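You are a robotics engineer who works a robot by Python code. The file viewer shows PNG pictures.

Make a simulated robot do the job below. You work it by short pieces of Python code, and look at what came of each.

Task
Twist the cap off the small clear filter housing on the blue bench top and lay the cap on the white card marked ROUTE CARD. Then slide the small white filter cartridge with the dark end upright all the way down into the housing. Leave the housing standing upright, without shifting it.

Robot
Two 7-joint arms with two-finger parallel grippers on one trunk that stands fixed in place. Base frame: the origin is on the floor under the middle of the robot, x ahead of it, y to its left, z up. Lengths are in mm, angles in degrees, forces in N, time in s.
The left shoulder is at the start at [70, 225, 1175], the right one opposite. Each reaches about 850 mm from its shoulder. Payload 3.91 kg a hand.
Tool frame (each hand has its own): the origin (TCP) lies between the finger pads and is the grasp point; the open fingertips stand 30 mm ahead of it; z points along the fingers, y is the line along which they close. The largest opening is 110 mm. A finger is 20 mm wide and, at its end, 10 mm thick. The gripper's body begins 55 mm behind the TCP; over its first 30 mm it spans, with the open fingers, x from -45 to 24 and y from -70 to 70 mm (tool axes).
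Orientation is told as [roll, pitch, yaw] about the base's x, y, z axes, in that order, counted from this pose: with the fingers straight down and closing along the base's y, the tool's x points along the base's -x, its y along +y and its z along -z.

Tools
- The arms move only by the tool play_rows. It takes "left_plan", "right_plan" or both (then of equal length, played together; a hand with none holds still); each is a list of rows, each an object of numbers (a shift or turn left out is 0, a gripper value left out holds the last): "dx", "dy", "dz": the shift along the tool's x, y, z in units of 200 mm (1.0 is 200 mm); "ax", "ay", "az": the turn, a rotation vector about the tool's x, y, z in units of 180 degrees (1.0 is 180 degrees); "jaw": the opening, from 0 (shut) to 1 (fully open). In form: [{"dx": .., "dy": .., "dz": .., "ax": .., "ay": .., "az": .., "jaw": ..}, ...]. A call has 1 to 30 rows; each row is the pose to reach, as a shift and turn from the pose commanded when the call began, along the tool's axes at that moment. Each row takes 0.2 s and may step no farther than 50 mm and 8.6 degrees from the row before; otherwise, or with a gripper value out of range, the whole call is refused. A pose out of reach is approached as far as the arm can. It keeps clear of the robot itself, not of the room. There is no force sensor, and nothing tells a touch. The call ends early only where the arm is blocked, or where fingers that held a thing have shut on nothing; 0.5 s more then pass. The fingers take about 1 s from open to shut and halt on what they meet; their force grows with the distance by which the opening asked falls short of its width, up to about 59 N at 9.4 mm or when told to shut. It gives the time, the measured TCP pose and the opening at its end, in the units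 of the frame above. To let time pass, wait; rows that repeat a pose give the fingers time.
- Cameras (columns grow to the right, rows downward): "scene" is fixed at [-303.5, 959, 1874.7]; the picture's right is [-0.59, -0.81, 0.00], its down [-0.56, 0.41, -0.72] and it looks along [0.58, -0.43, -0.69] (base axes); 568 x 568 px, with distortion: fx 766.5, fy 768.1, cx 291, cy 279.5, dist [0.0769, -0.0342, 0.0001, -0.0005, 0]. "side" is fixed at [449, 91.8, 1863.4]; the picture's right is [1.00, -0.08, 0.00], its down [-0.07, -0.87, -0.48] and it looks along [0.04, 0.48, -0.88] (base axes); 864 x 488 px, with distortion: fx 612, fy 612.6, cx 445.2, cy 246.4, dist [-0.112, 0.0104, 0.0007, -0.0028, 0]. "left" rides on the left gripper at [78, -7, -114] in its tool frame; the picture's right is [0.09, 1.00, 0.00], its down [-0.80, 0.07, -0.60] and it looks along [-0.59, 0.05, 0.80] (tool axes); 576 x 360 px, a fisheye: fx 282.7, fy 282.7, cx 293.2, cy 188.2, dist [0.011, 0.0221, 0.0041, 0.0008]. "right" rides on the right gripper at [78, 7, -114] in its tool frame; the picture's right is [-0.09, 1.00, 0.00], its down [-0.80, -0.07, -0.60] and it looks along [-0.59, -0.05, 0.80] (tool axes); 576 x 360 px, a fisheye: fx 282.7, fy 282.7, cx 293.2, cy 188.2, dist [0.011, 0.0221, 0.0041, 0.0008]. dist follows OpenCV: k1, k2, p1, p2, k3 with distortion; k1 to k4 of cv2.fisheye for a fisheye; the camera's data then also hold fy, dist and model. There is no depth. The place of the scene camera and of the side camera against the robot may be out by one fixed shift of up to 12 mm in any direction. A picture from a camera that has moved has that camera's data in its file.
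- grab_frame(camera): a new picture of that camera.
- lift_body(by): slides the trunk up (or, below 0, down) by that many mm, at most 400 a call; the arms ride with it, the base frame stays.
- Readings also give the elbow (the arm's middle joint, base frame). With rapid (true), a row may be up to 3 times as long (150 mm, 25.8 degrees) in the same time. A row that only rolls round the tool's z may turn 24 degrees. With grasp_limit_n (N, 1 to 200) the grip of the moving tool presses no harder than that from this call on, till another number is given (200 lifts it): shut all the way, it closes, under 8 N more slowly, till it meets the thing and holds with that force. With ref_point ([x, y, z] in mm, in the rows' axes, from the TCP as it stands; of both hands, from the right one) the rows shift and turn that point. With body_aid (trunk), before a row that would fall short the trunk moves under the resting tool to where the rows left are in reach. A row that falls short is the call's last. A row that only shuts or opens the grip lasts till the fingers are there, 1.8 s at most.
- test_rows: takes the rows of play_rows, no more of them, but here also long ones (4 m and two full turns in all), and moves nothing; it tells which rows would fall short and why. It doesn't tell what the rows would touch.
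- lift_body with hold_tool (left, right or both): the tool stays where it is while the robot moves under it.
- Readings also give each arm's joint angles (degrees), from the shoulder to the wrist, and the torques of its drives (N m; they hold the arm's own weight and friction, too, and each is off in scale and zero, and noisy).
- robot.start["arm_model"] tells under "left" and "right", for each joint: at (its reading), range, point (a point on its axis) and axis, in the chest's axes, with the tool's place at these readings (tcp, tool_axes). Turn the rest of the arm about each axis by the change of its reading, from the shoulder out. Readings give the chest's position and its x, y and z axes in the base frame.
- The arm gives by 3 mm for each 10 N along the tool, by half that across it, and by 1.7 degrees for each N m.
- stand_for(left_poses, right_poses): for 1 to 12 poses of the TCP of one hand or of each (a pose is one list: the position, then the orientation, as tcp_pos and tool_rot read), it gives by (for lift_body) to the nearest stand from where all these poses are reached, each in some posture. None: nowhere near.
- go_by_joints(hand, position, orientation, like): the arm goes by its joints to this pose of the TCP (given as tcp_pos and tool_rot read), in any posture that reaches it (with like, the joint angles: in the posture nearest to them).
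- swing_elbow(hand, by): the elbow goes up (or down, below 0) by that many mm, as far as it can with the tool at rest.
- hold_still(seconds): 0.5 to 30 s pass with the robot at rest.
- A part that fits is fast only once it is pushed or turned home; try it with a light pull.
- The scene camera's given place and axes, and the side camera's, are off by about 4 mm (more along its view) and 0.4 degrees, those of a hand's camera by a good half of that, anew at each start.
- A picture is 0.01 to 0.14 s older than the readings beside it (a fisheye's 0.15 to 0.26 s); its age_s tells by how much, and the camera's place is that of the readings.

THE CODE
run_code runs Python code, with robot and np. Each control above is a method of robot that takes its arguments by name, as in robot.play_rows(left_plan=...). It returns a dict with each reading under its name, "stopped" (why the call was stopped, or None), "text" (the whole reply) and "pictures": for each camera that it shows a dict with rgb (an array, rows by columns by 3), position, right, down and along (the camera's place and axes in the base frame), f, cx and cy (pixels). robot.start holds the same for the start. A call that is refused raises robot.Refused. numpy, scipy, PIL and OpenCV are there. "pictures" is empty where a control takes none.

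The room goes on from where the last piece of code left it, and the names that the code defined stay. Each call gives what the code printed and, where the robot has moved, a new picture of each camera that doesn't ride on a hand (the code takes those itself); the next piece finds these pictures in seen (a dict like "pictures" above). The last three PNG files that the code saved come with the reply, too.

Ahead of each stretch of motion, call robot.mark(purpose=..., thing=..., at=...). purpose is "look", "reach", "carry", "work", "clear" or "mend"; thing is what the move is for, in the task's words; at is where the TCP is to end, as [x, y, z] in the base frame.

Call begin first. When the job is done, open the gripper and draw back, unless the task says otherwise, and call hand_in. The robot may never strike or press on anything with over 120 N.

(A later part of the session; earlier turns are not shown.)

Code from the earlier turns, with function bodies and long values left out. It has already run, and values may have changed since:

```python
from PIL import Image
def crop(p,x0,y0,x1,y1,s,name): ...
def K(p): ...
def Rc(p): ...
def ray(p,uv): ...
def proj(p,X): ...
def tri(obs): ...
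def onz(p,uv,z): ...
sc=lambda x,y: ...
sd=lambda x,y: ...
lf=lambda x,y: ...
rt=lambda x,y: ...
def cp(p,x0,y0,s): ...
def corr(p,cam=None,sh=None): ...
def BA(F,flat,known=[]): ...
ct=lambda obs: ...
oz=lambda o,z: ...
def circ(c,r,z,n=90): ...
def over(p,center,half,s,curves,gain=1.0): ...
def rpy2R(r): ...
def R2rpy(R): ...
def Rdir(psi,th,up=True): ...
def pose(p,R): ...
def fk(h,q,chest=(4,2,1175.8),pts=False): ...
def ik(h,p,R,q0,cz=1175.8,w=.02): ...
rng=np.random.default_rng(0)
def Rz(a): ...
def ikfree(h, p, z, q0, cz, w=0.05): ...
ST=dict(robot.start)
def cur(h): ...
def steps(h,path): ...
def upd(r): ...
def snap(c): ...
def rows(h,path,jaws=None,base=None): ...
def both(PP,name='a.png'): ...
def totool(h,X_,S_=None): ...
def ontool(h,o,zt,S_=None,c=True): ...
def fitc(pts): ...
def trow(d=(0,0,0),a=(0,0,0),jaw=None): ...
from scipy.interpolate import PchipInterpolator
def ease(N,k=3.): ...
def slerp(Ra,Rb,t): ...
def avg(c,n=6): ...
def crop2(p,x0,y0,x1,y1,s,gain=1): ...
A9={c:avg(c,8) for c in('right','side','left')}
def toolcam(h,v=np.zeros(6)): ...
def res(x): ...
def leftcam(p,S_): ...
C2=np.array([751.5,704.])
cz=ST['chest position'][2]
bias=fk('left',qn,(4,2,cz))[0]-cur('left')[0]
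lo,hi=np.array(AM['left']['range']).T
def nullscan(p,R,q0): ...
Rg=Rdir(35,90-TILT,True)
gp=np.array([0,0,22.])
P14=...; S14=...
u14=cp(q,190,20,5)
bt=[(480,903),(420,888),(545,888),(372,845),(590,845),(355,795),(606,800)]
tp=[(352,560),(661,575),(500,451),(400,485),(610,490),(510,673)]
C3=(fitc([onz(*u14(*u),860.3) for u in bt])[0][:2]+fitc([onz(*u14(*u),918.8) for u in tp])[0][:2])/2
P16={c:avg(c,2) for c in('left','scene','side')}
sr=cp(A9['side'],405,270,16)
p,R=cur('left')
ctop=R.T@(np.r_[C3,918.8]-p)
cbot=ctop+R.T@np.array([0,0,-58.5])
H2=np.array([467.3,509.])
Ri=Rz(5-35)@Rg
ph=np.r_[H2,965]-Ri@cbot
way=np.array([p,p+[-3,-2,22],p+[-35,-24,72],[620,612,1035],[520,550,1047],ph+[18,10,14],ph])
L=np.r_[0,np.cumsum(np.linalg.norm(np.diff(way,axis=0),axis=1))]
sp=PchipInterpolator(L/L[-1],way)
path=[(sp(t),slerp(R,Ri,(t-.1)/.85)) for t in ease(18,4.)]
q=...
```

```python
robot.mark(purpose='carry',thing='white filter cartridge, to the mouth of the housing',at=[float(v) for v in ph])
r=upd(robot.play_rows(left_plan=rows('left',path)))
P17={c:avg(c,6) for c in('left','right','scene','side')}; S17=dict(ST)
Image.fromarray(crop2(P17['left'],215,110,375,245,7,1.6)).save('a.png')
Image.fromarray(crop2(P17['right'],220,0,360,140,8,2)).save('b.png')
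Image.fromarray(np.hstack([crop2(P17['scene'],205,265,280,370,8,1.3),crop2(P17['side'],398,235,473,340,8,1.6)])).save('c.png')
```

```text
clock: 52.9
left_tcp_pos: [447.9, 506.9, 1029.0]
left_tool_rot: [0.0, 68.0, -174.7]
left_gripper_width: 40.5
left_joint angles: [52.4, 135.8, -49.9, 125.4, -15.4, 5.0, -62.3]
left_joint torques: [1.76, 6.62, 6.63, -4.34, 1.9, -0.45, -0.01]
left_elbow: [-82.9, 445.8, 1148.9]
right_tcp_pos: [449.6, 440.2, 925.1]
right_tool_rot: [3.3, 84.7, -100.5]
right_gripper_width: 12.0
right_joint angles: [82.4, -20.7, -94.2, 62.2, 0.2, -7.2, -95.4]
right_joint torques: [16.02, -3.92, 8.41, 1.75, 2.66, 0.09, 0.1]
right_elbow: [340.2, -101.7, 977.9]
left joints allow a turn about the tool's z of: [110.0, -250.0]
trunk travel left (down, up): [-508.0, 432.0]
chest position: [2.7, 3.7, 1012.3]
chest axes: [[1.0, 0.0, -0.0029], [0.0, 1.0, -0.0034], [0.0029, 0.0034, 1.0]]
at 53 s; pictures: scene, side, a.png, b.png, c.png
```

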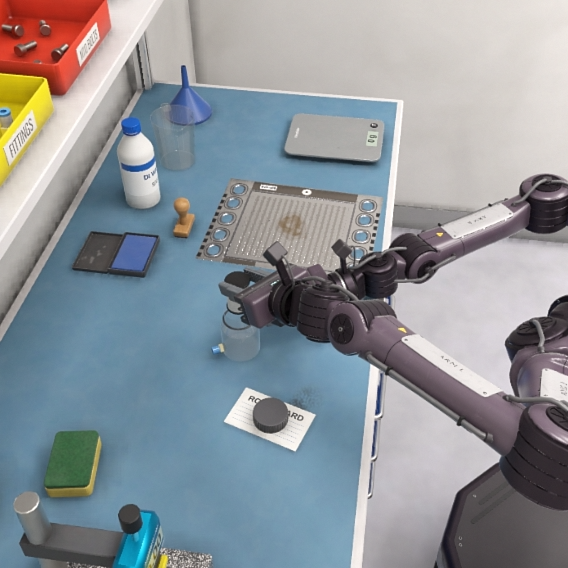

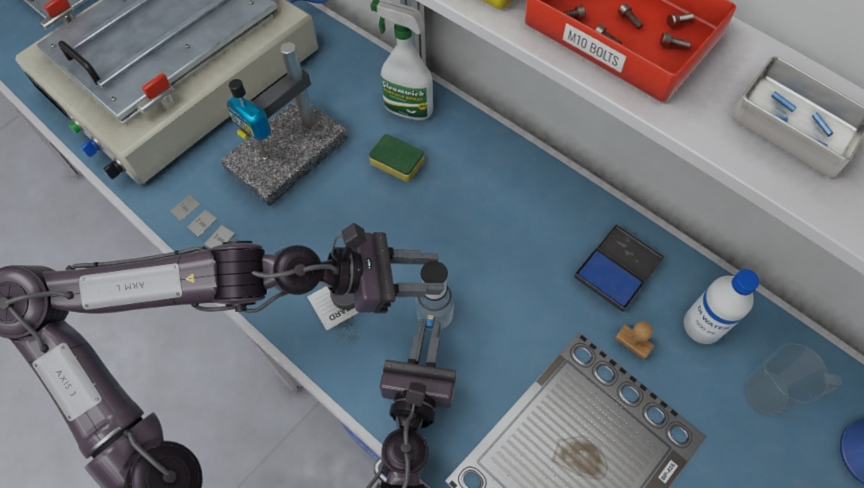

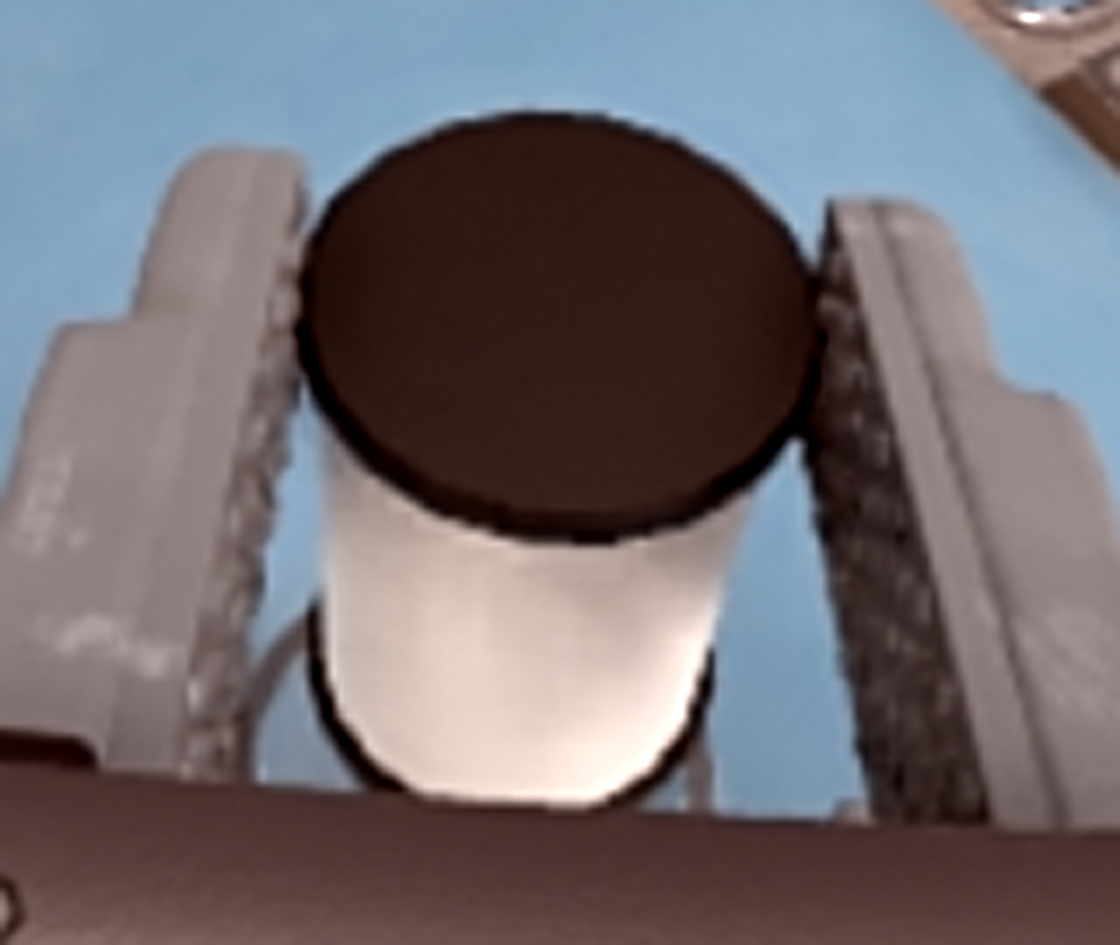

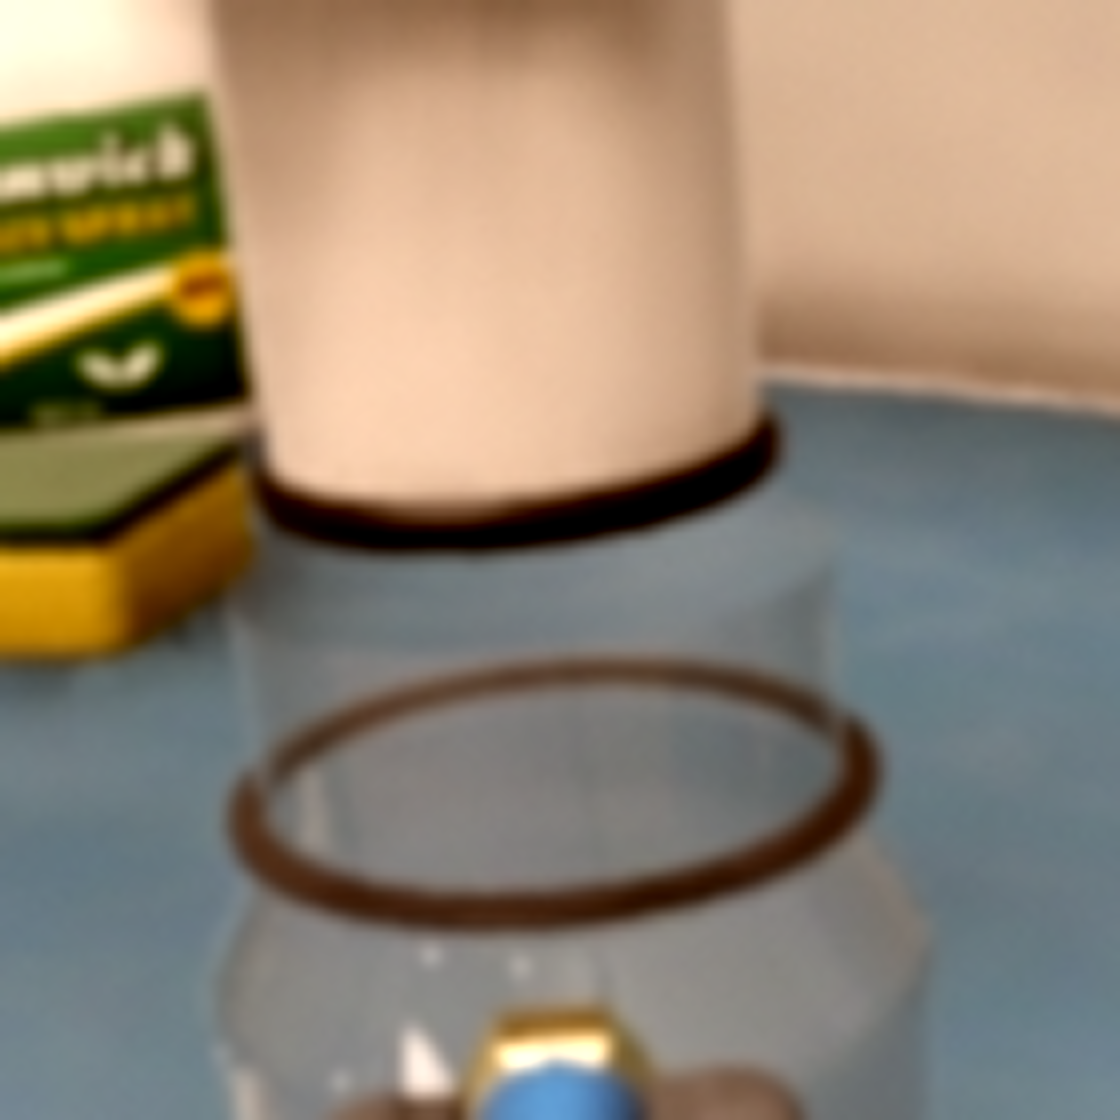

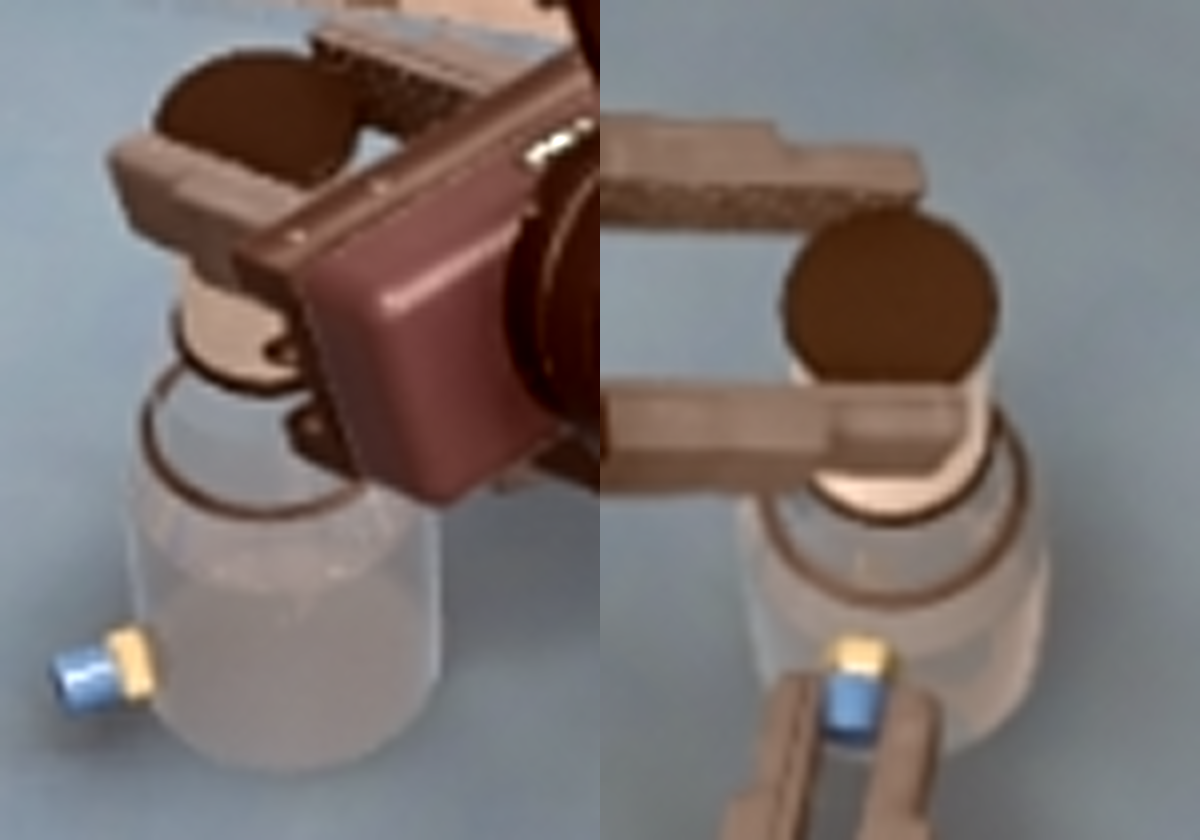

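```python
qL=leftcam(P17['left'],S17); qR=corr(P17['right']); qS=corr(P17['scene']); qD=corr(P17['side'])
uL=cp(qL,215,110,7); uR=cp(qR,220,0,8); uS=cp(qS,205,265,8); uD=cp(qD,398-75,235,8)
def lat(u,a,b):
    az=[]
    for w in(a,b):
        O,d=ray(*u(*w)); az.append(np.arctan2(d[1],d[0]))
    D=np.linalg.norm(H2-O[:2]); m=np.mean(az); n=np.array([-np.sin(m),np.cos(m)])
    return round(float(n@(O[:2]-H2)),2),n.round(2),'dia',round(2*D*np.sin(abs(az[0]-az[1])/2),1)
print('R cart bottom',lat(uR,(248,484),(784,437)),'upper',lat(uR,(212,40),(733,5)))
print('R neck',lat(uR,(226,600),(840,545)),'ring',lat(uR,(225,828),(885,772)))
print('L cart bottom',lat(uL,(306,640),(714,672)),'top',lat(uL,(297,310),(825,350)))
print('L ring inner',lat(uL,(253,760),(690,795)))
for z in(935,936.5,938):
    print(z,'R ring',fitc([onz(*uR(*w),z) for w in[(243,825),(866,772),(600,668),(500,915),(400,705),(750,680),(330,893),(720,878)]]),
     'S ring',fitc([onz(*uS(*w),z) for w in[(148,425),(178,372),(170,478),(215,507),(265,514),(320,505),(355,487)]]),
     'D ring',fitc([onz(*uD(*w),z) for w in[(1023,480),(1003,420),(1003,550),(950,590),(890,601),(820,582),(768,520)]]),
     'L ring',fitc([onz(*uL(*w),z) for w in[(300,630),(265,678),(242,745),(702,790),(697,745)]]))
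for z in(965,967,969):
    print(z,'R',fitc([onz(*uR(*w),z) for w in[(250,487),(330,528),(450,538),(600,520),(720,482),(782,440)]]),
     'S',fitc([onz(*uS(*w),z) for w in[(174,325),(187,356),(220,381),(262,390),(295,384)]]),
     'D',fitc([onz(*uD(*w),z) for w in[(812,487),(850,513),(897,522),(945,508),(982,470),(993,430)]]),
     'L',fitc([onz(*uL(*w),z) for w in[(308,640),(325,715),(375,785),(630,803),(692,740),(713,672)]]))
```

```text
R cart bottom (2.08, array([-0.98,  0.19]), 'dia', np.float64(42.5)) upper (1.91, array([-0.98,  0.2 ]), 'dia', np.float64(38.3))
R neck (1.64, array([-0.98,  0.2 ]), 'dia', np.float64(49.7)) ring (1.71, array([-0.98,  0.2 ]), 'dia', np.float64(56.2))
L cart bottom (0.3, array([-0.02,  1.  ]), 'dia', np.float64(40.3)) top (-0.13, array([-0.01,  1.  ]), 'dia', np.float64(40.3))
L ring inner (2.71, array([-0.04,  1.  ]), 'dia', np.float64(48.4))
935 R ring (array([467. , 515.1,  26.9]), np.float64(0.83)) S ring (array([469.3, 510.6,  25.9]), np.float64(0.23)) D ring (array([467.8, 512.1,  27.2]), np.float64(0.46)) L ring (array([470.3, 511.8,  26.8]), np.float64(0.12))
936.5 R ring (array([466.4, 511.6,  26.4]), np.float64(0.82)) S ring (array([468. , 511.3,  25.9]), np.float64(0.22)) D ring (array([467.8, 511.5,  27.2]), np.float64(0.44)) L ring (array([469.6, 511.7,  26.6]), np.float64(0.11))
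938 R ring (array([465.7, 508.2,  25.9]), np.float64(0.82)) S ring (array([466.8, 512.1,  25.8]), np.float64(0.2)) D ring (array([467.8, 510.8,  27.1]), np.float64(0.45)) L ring (array([469. , 511.7,  26.4]), np.float64(0.13))
965 R (array([465.9, 513.9,  21.5]), np.float64(0.9)) S (array([469.5, 509.3,  19.5]), np.float64(0.33)) D (array([467.9, 510.4,  20.5]), np.float64(0.11)) L (array([470.1, 509.1,  20.8]), np.float64(0.22))
967 R (array([464.4, 506.6,  20.6]), np.float64(0.89)) S (array([467.8, 510.4,  19.4]), np.float64(0.38)) D (array([467.9, 509.5,  20.4]), np.float64(0.17)) L (array([469. , 509. ,  20.6]), np.float64(0.17))
969 R (array([463. , 499.2,  19.7]), np.float64(0.82)) S (array([466.2, 511.3,  19.5]), np.float64(0.34)) D (array([467.8, 508.6,  20.4]), np.float64(0.17)) L (array([467.9, 509. ,  20.4]), np.float64(0.18))
at 53 s; pictures: none, as the robot has not moved
```

```python
p,R=cur('left')
robot.mark(purpose='carry',thing='white filter cartridge, down into the housing',at=[448.4,509.,976.])
d=R.T@np.array([.5,2.1,-7.5])
r=upd(robot.play_rows(left_plan=[trow(d*t) for t in (.4,.8,1)]))
def look():
    global P17,S17,qL,qR,qS,qD,uL,uR,uS,uD
    P17={c:avg(c,4) for c in('left','right','scene','side')}; S17=dict(ST)
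    Image.fromarray(crop2(P17['left'],215,110,375,245,7,1.6)).save('a.png')
    Image.fromarray(crop2(P17['right'],220,0,360,140,8,2)).save('b.png')
    Image.fromarray(np.hstack([crop2(P17['scene'],205,265,280,370,8,1.3),crop2(P17['side'],398,235,473,340,8,1.6)])).save('c.png')
    qL=leftcam(P17['left'],S17); qR=corr(P17['right']); qS=corr(P17['scene']); qD=corr(P17['side'])
    uL=cp(qL,215,110,7); uR=cp(qR,220,0,8); uS=cp(qS,205,265,8); uD=cp(qD,398-75,235,8)
look()
```

```text
clock: 53.9
left_tcp_pos: [447.5, 509.1, 1023.8]
left_tool_rot: [-0.1, 68.0, -174.7]
left_gripper_width: 40.5
left_joint angles: [52.4, 135.4, -51.1, 125.5, -14.6, 4.4, -63.2]
left_joint torques: [1.37, 6.42, 6.32, -4.62, 1.94, -0.36, -0.02]
left_elbow: [-86.3, 446.2, 1143.2]
right_tcp_pos: [449.6, 440.1, 925.1]
right_tool_rot: [3.3, 84.7, -100.5]
right_gripper_width: 12.0
right_joint angles: [82.4, -20.7, -94.2, 62.2, 0.2, -7.2, -95.4]
right_joint torques: [16.61, -3.52, 8.87, 1.92, 2.57, -0.01, 0.18]
right_elbow: [340.2, -101.7, 977.9]
left joints allow a turn about the tool's z of: [110.0, -250.0]
trunk travel left (down, up): [-508.0, 432.0]
chest position: [2.6, 3.6, 1012.3]
chest axes: [[1.0, 0.0, -0.0029], [0.0, 1.0, -0.0033], [0.0029, 0.0033, 1.0]]
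at 54 s; pictures: scene, side, a.png, b.png, c.png
```

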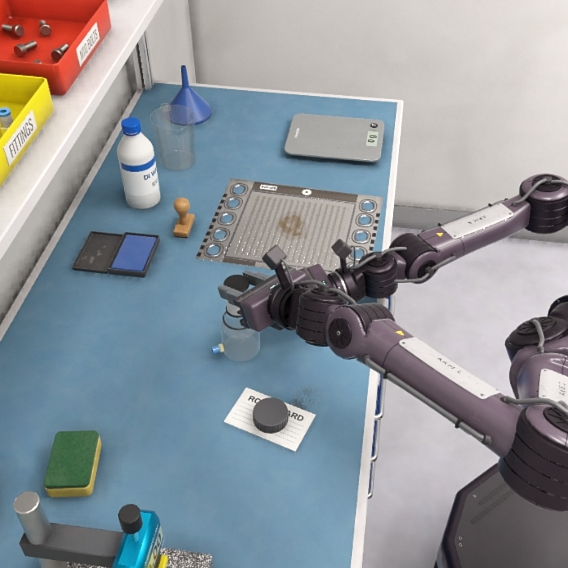

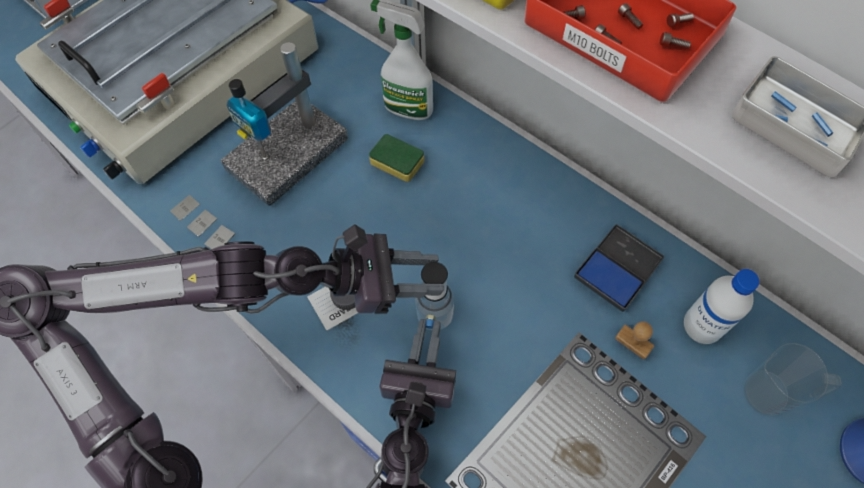

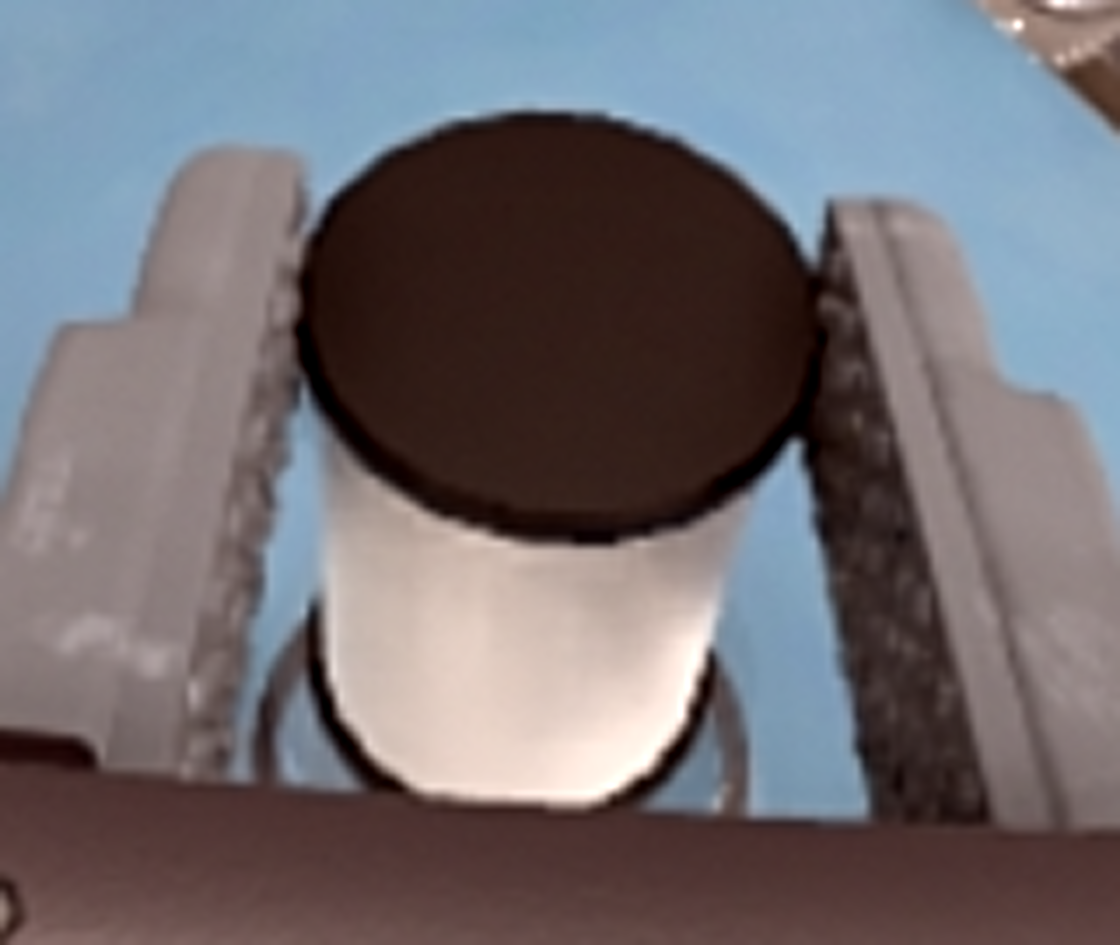

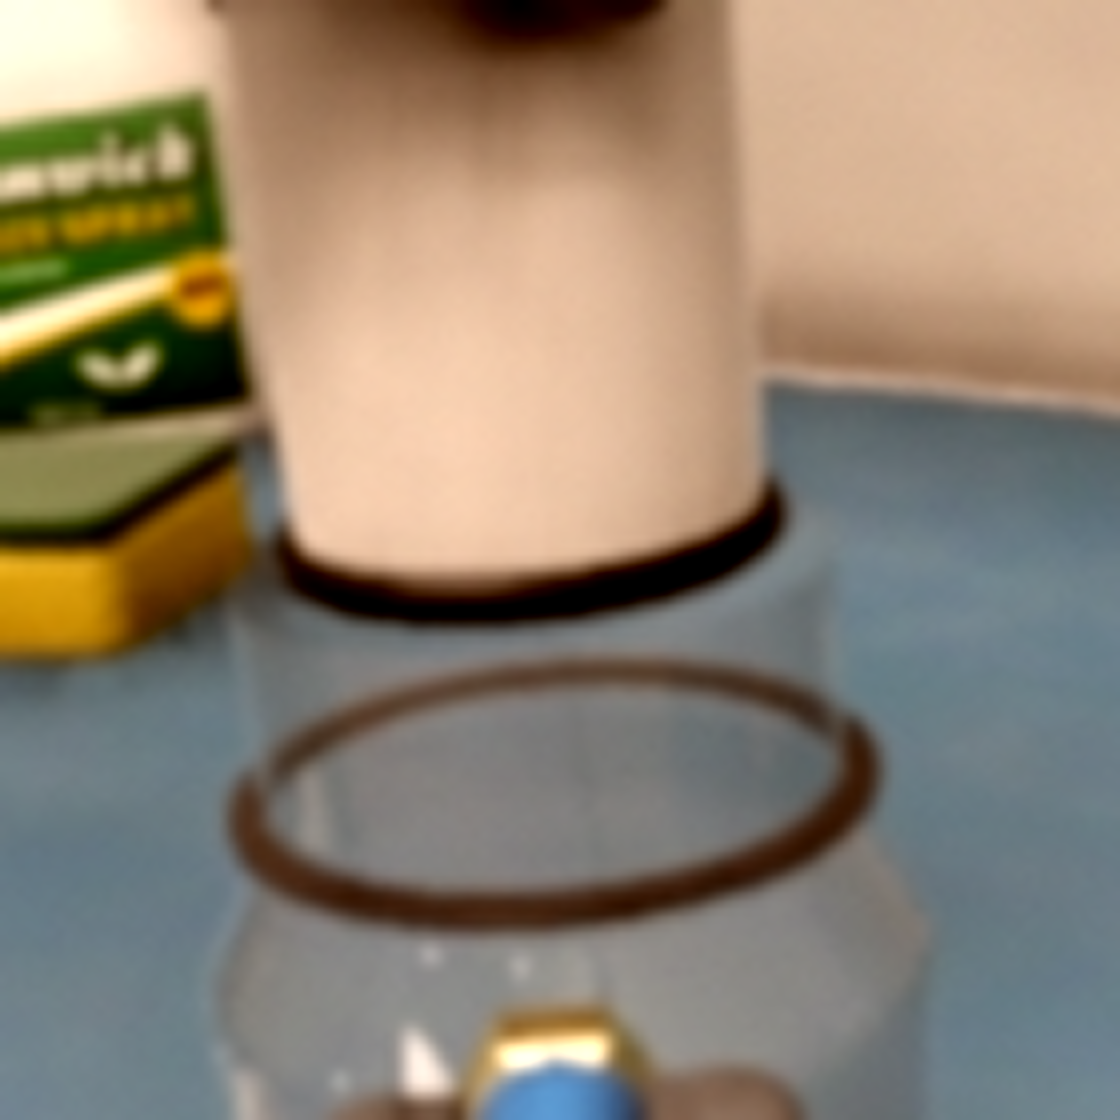

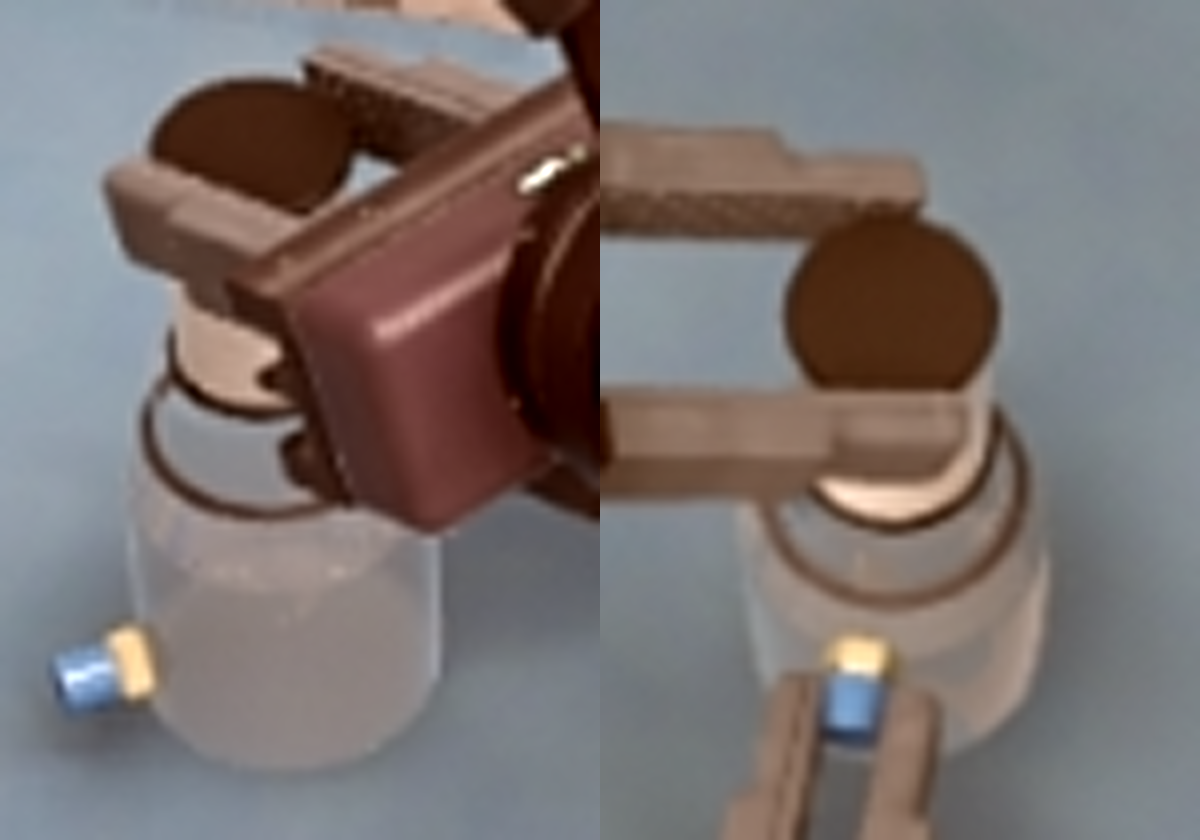

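```python
a=lat(uR,(273,555),(790,508)); b=lat(uR,(226,600),(840,545)); c=lat(uL,(306,640),(714,672)); e=lat(uL,(250,750),(750,790))
print(a,b,c,e)
if abs(a[0]-b[0])<1 and abs(c[0]-e[0])<1:
    p,R=cur('left'); d=R.T@np.array([0,0,-45.])
    r=upd(robot.play_rows(left_plan=[trow(d*t) for t in (.05,.12,.2,.3,.43,.57,.71,.84,.94,1)]))
    look()
```

```text
(1.35, array([-0.98,  0.2 ]), 'dia', np.float64(41.6)) (1.56, array([-0.98,  0.2 ]), 'dia', np.float64(49.8)) (2.57, array([-0.02,  1.  ]), 'dia', np.float64(40.4)) (2.16, array([-0.02,  1.  ]), 'dia', np.float64(54.5))
clock: 56.1
left_tcp_pos: [448.9, 508.0, 978.4]
left_tool_rot: [0.2, 68.2, -174.6]
left_gripper_width: 40.2
left_joint angles: [52.5, 133.5, -59.4, 127.1, -8.7, 0.1, -68.1]
left_joint torques: [0.87, 6.98, 5.03, -2.91, 0.86, -0.4, -0.15]
left_elbow: [-78.2, 454.6, 1141.4]
right_tcp_pos: [449.5, 440.4, 925.7]
right_tool_rot: [3.9, 85.0, -99.8]
right_gripper_width: 12.0
right_joint angles: [82.3, -20.8, -94.3, 62.0, 0.7, -7.0, -95.6]
right_joint torques: [15.54, -3.73, 7.58, 1.39, 2.09, 0.09, 0.11]
right_elbow: [341.1, -102.1, 975.8]
left joints allow a turn about the tool's z of: [110.0, -250.0]
trunk travel left (down, up): [-508.0, 432.0]
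chest position: [2.4, 3.5, 1012.4]
chest axes: [[1.0, 0.0, -0.0026], [0.0, 1.0, -0.0031], [0.0026, 0.0031, 1.0]]
at 56 s; pictures: scene, side, a.png, b.png, c.png
```

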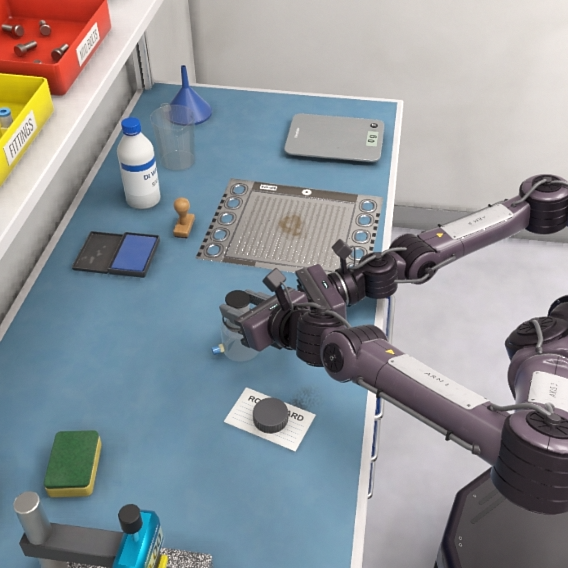

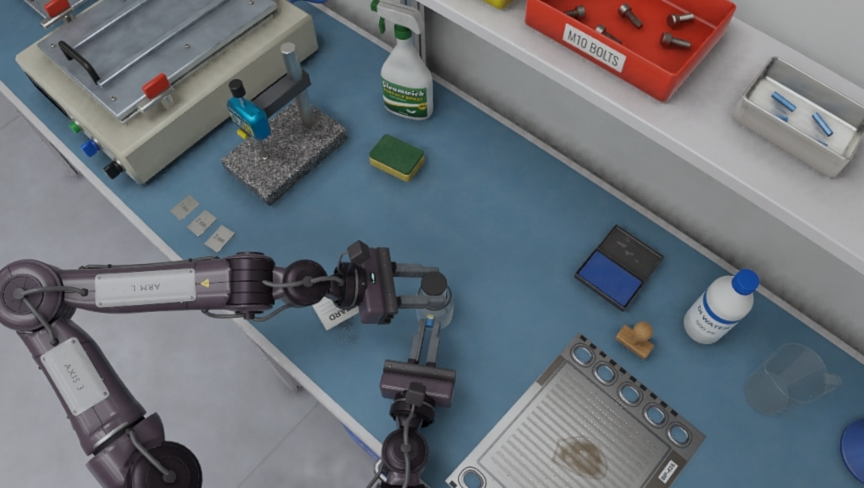

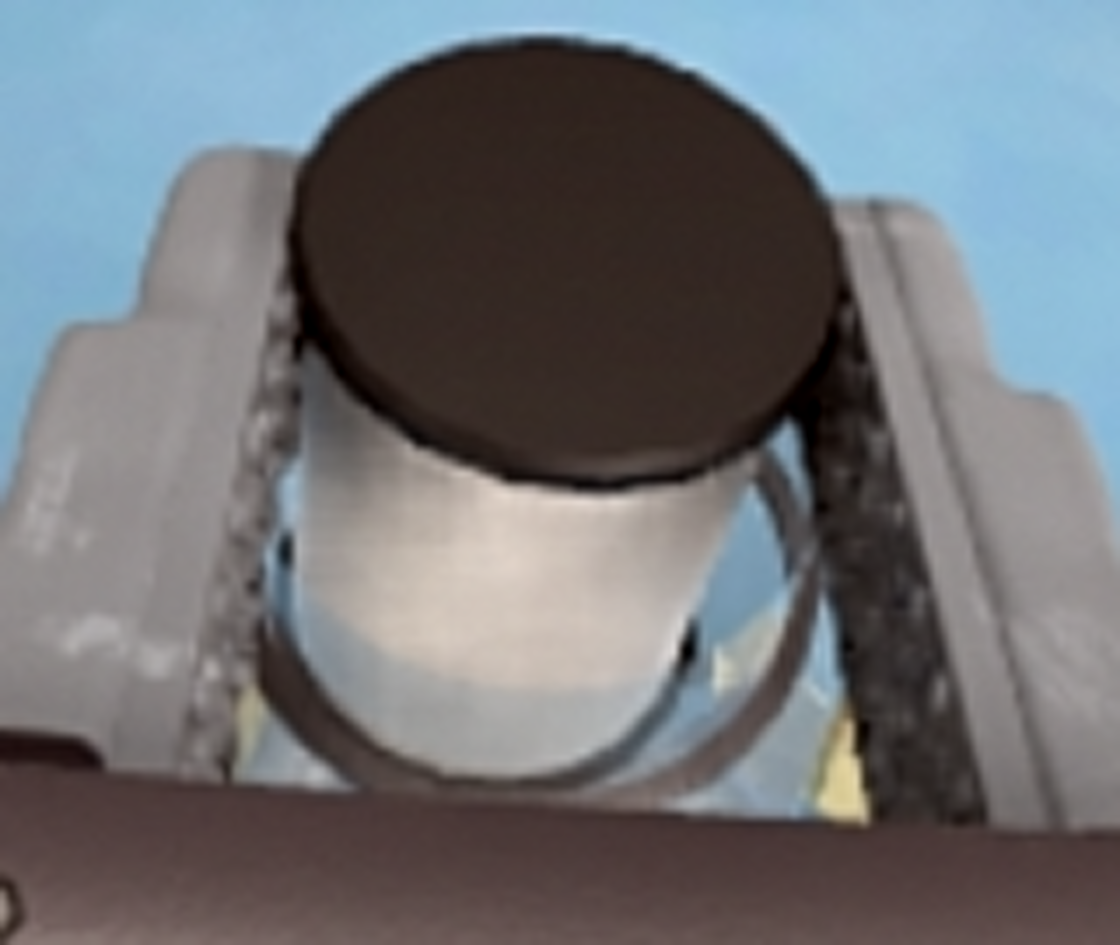

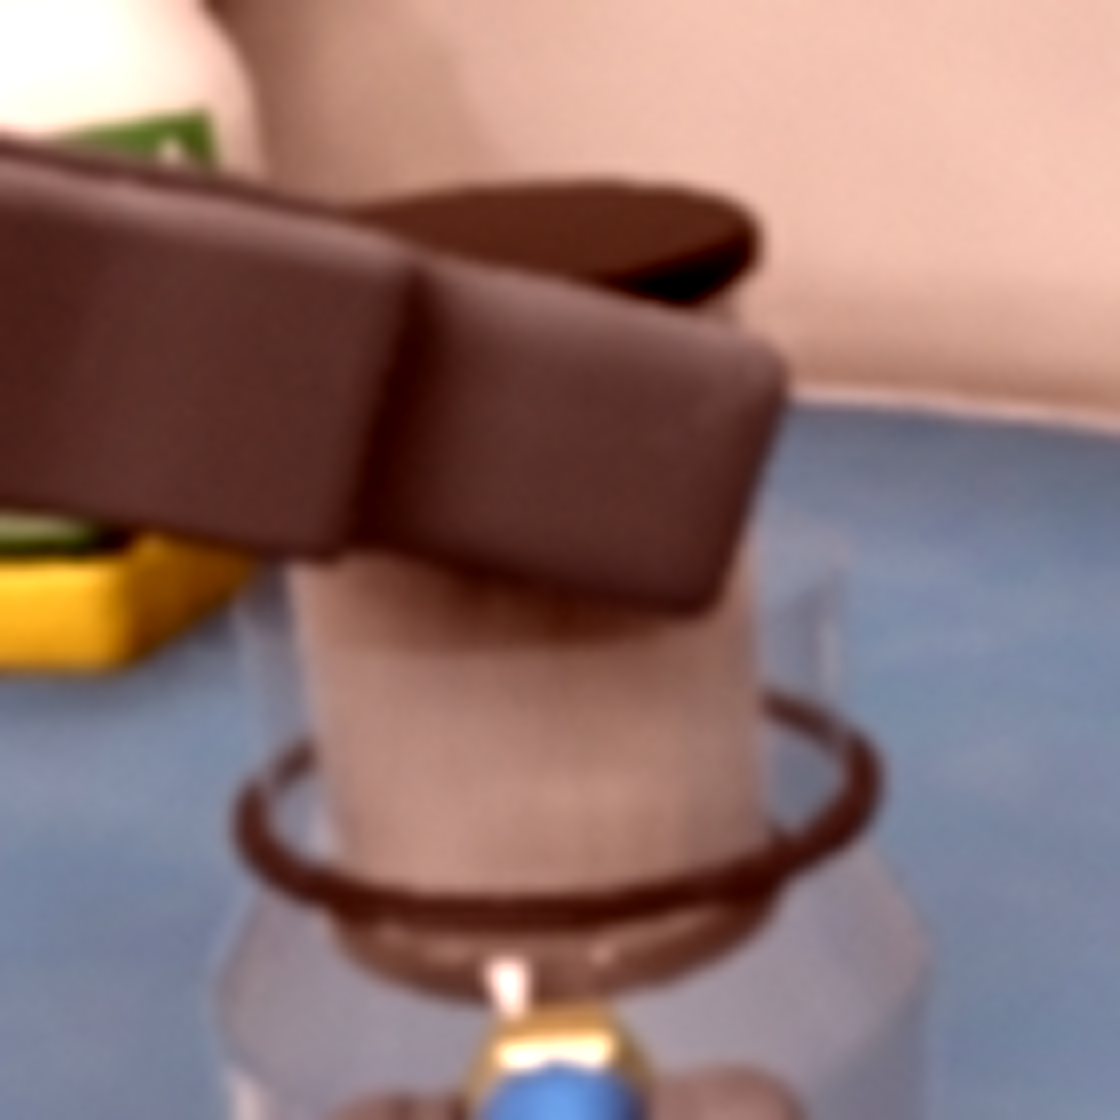

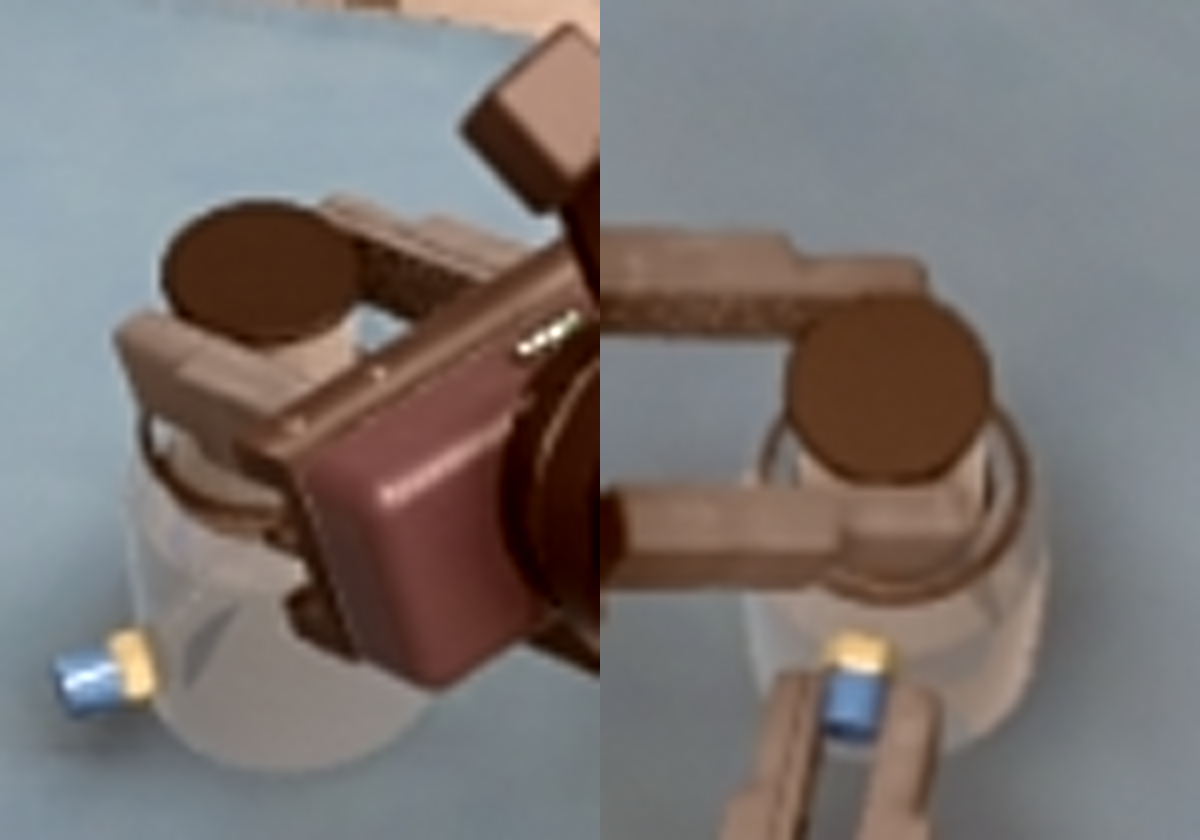

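```python
robot.mark(purpose='clear',thing='white filter cartridge: let it slide to the bottom of the housing',at=[449.,508.,978.])
r=upd(robot.play_rows(left_plan=[{'jaw':56/110}]))
look()
Image.fromarray(crop2(P17['right'],190,20,420,220,5,1.6)).save('b.png')
```

```text
clock: 56.9
left_tcp_pos: [448.5, 508.7, 975.9]
left_tool_rot: [0.5, 68.2, -174.3]
left_gripper_width: 56.0
left_joint angles: [52.5, 133.3, -59.8, 127.1, -8.4, 0.0, -68.3]
left_joint torques: [1.69, 7.7, 6.89, -2.74, 1.77, -0.43, 0.05]
left_elbow: [-78.7, 453.2, 1139.3]
right_tcp_pos: [449.5, 440.2, 925.5]
right_tool_rot: [4.0, 84.8, -99.6]
right_gripper_width: 12.0
right_joint angles: [82.4, -20.7, -94.3, 62.2, 0.5, -7.1, -95.5]
right_joint torques: [15.7, -4.02, 7.95, 1.51, 2.22, 0.05, 0.16]
right_elbow: [341.1, -102.1, 975.8]
left joints allow a turn about the tool's z of: [110.0, -250.0]
trunk travel left (down, up): [-508.0, 432.0]
chest position: [2.5, 3.7, 1012.3]
chest axes: [[1.0, 0.0, -0.0028], [0.0, 1.0, -0.0033], [0.0028, 0.0033, 1.0]]
at 57 s; pictures: scene, side, a.png, c.png, b.png
```

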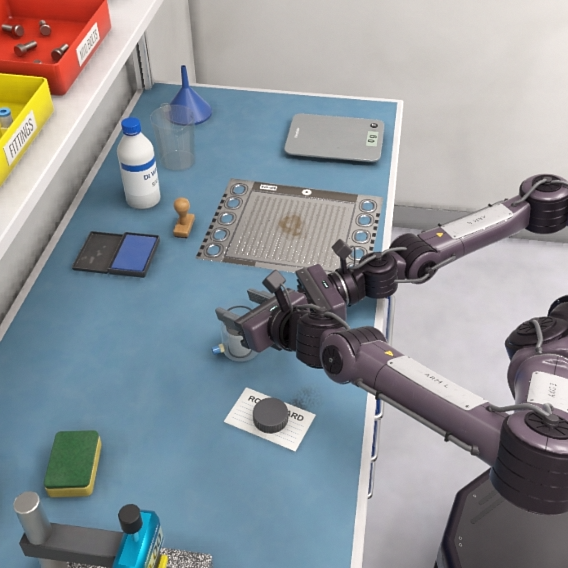

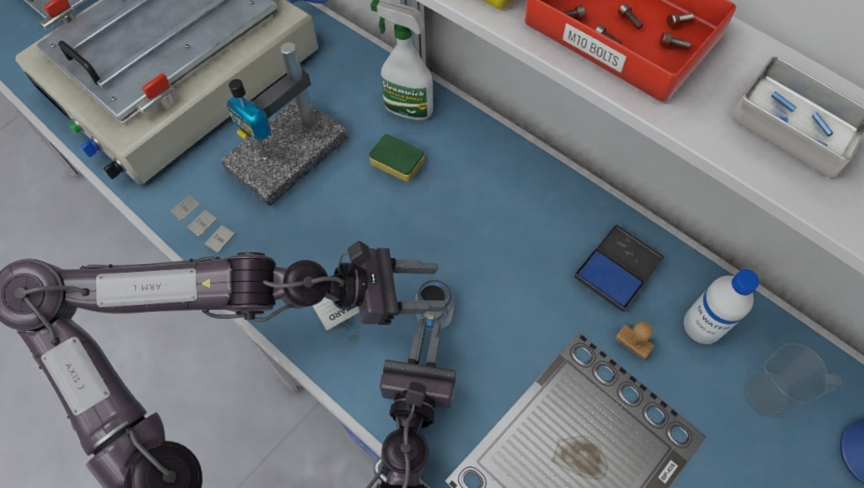

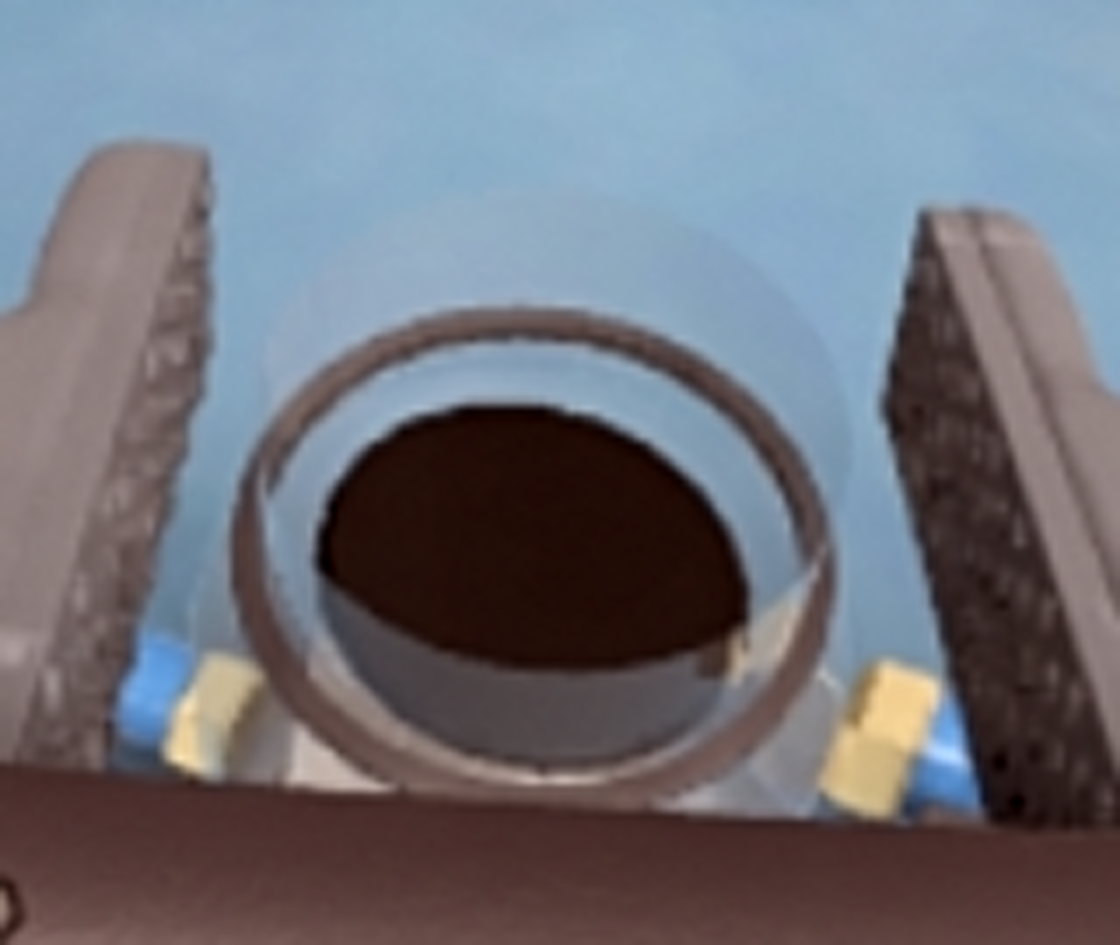

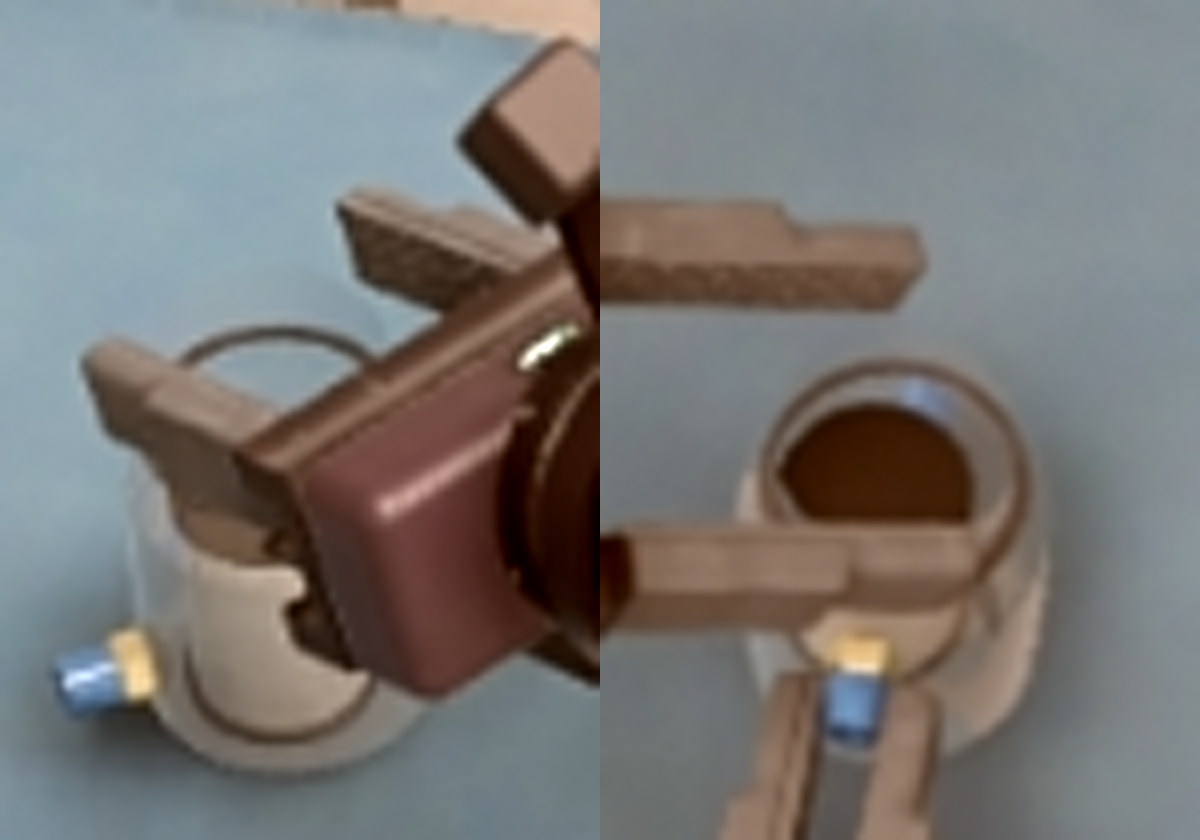

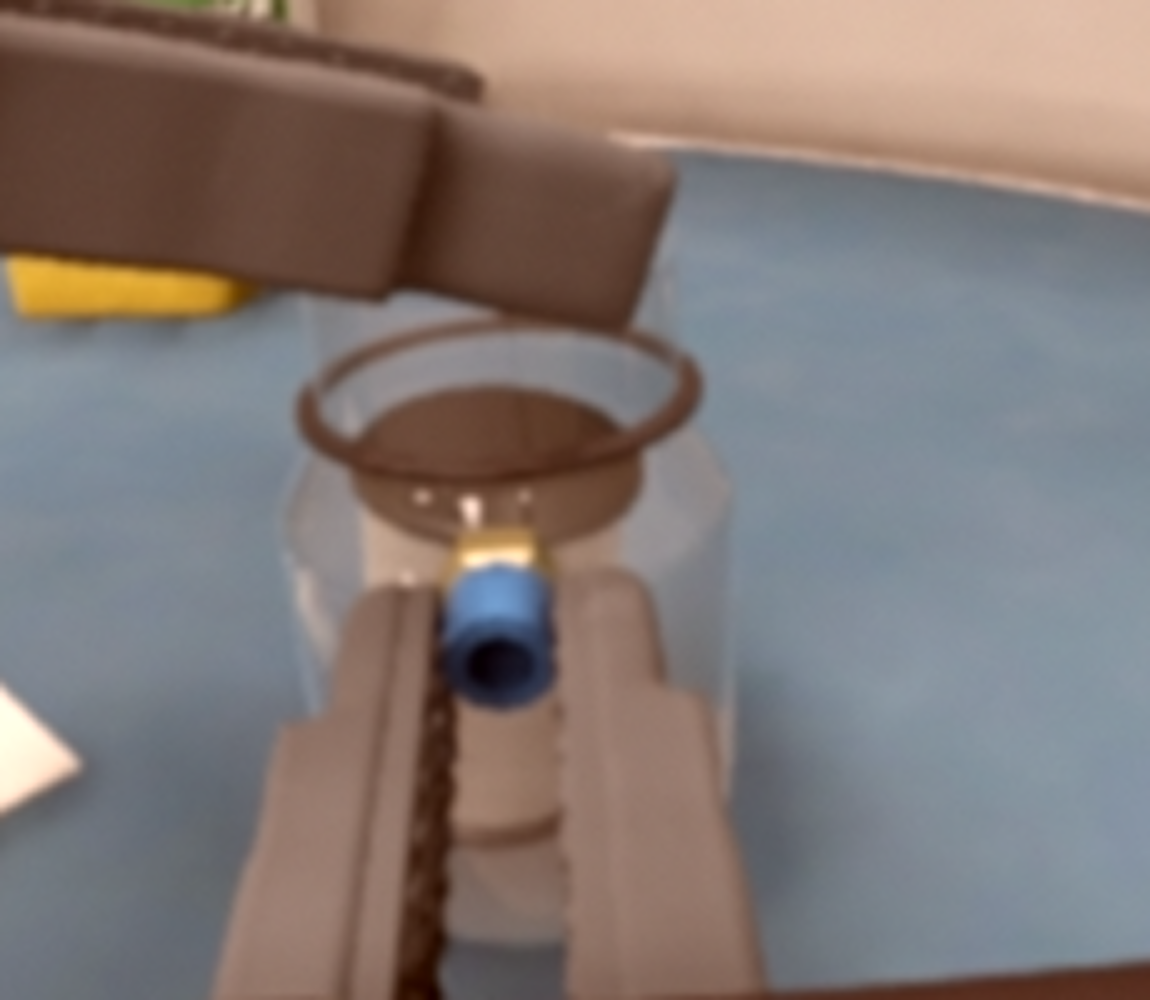

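```python
look()
uR5=cp(qR,190,20,5)
print('top centre',tri([uL(533,585),uR5(497,466)]),tri([uL(533,585),uR5(497,466),uD(876,492)]))
print('ring centre',tri([uL(533,556),uR5(499,398)]),tri([uL(533,556),uR5(499,398),uD(895,485)]))
for z in(861,864,867,870,873):
    print(z,'S bottom',fitc([onz(*uS(*w),z) for w in[(187,665),(200,703),(232,728),(282,740),(330,728),(362,703),(374,680)]]),'R front',onz(*uR5(500,838),z))
print('housing base',fitc([onz(*uS(*w),860.3) for w in[(160,700),(200,748),(285,773),(360,757),(420,710)]]))
Image.fromarray(crop2(P17['right'],190,20,420,220,5,1.6)).save('b.png')
```

```text
top centre (array([468.1, 509.3, 926.1]), [1.7, 1.7]) (array([466.5, 510.7, 927.3]), [2.7, 2.6, 3.5])
ring centre (array([467.9, 509.9, 935.1]), [0.1, 0.1]) (array([468. , 510.5, 935.2]), [0.6, 0.2, 0.8])
861 S bottom (array([467.5, 513.2,  20.8]), np.float64(0.37)) R front [460.1 504.7 861. ]
864 S bottom (array([465.2, 514.5,  20.7]), np.float64(0.38)) R front [459.5 501.4 864. ]
867 S bottom (array([463. , 515.8,  20.7]), np.float64(0.37)) R front [458.9 498.  867. ]
870 S bottom (array([460.6, 517.2,  20.6]), np.float64(0.39)) R front [458.4 494.6 870. ]
873 S bottom (array([458.4, 518.5,  20.5]), np.float64(0.41)) R front [457.8 491.2 873. ]
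housing base (array([466.8, 510.5,  30.8]), np.float64(0.16))
at 57 s; pictures: a.png, c.png, b.png
```

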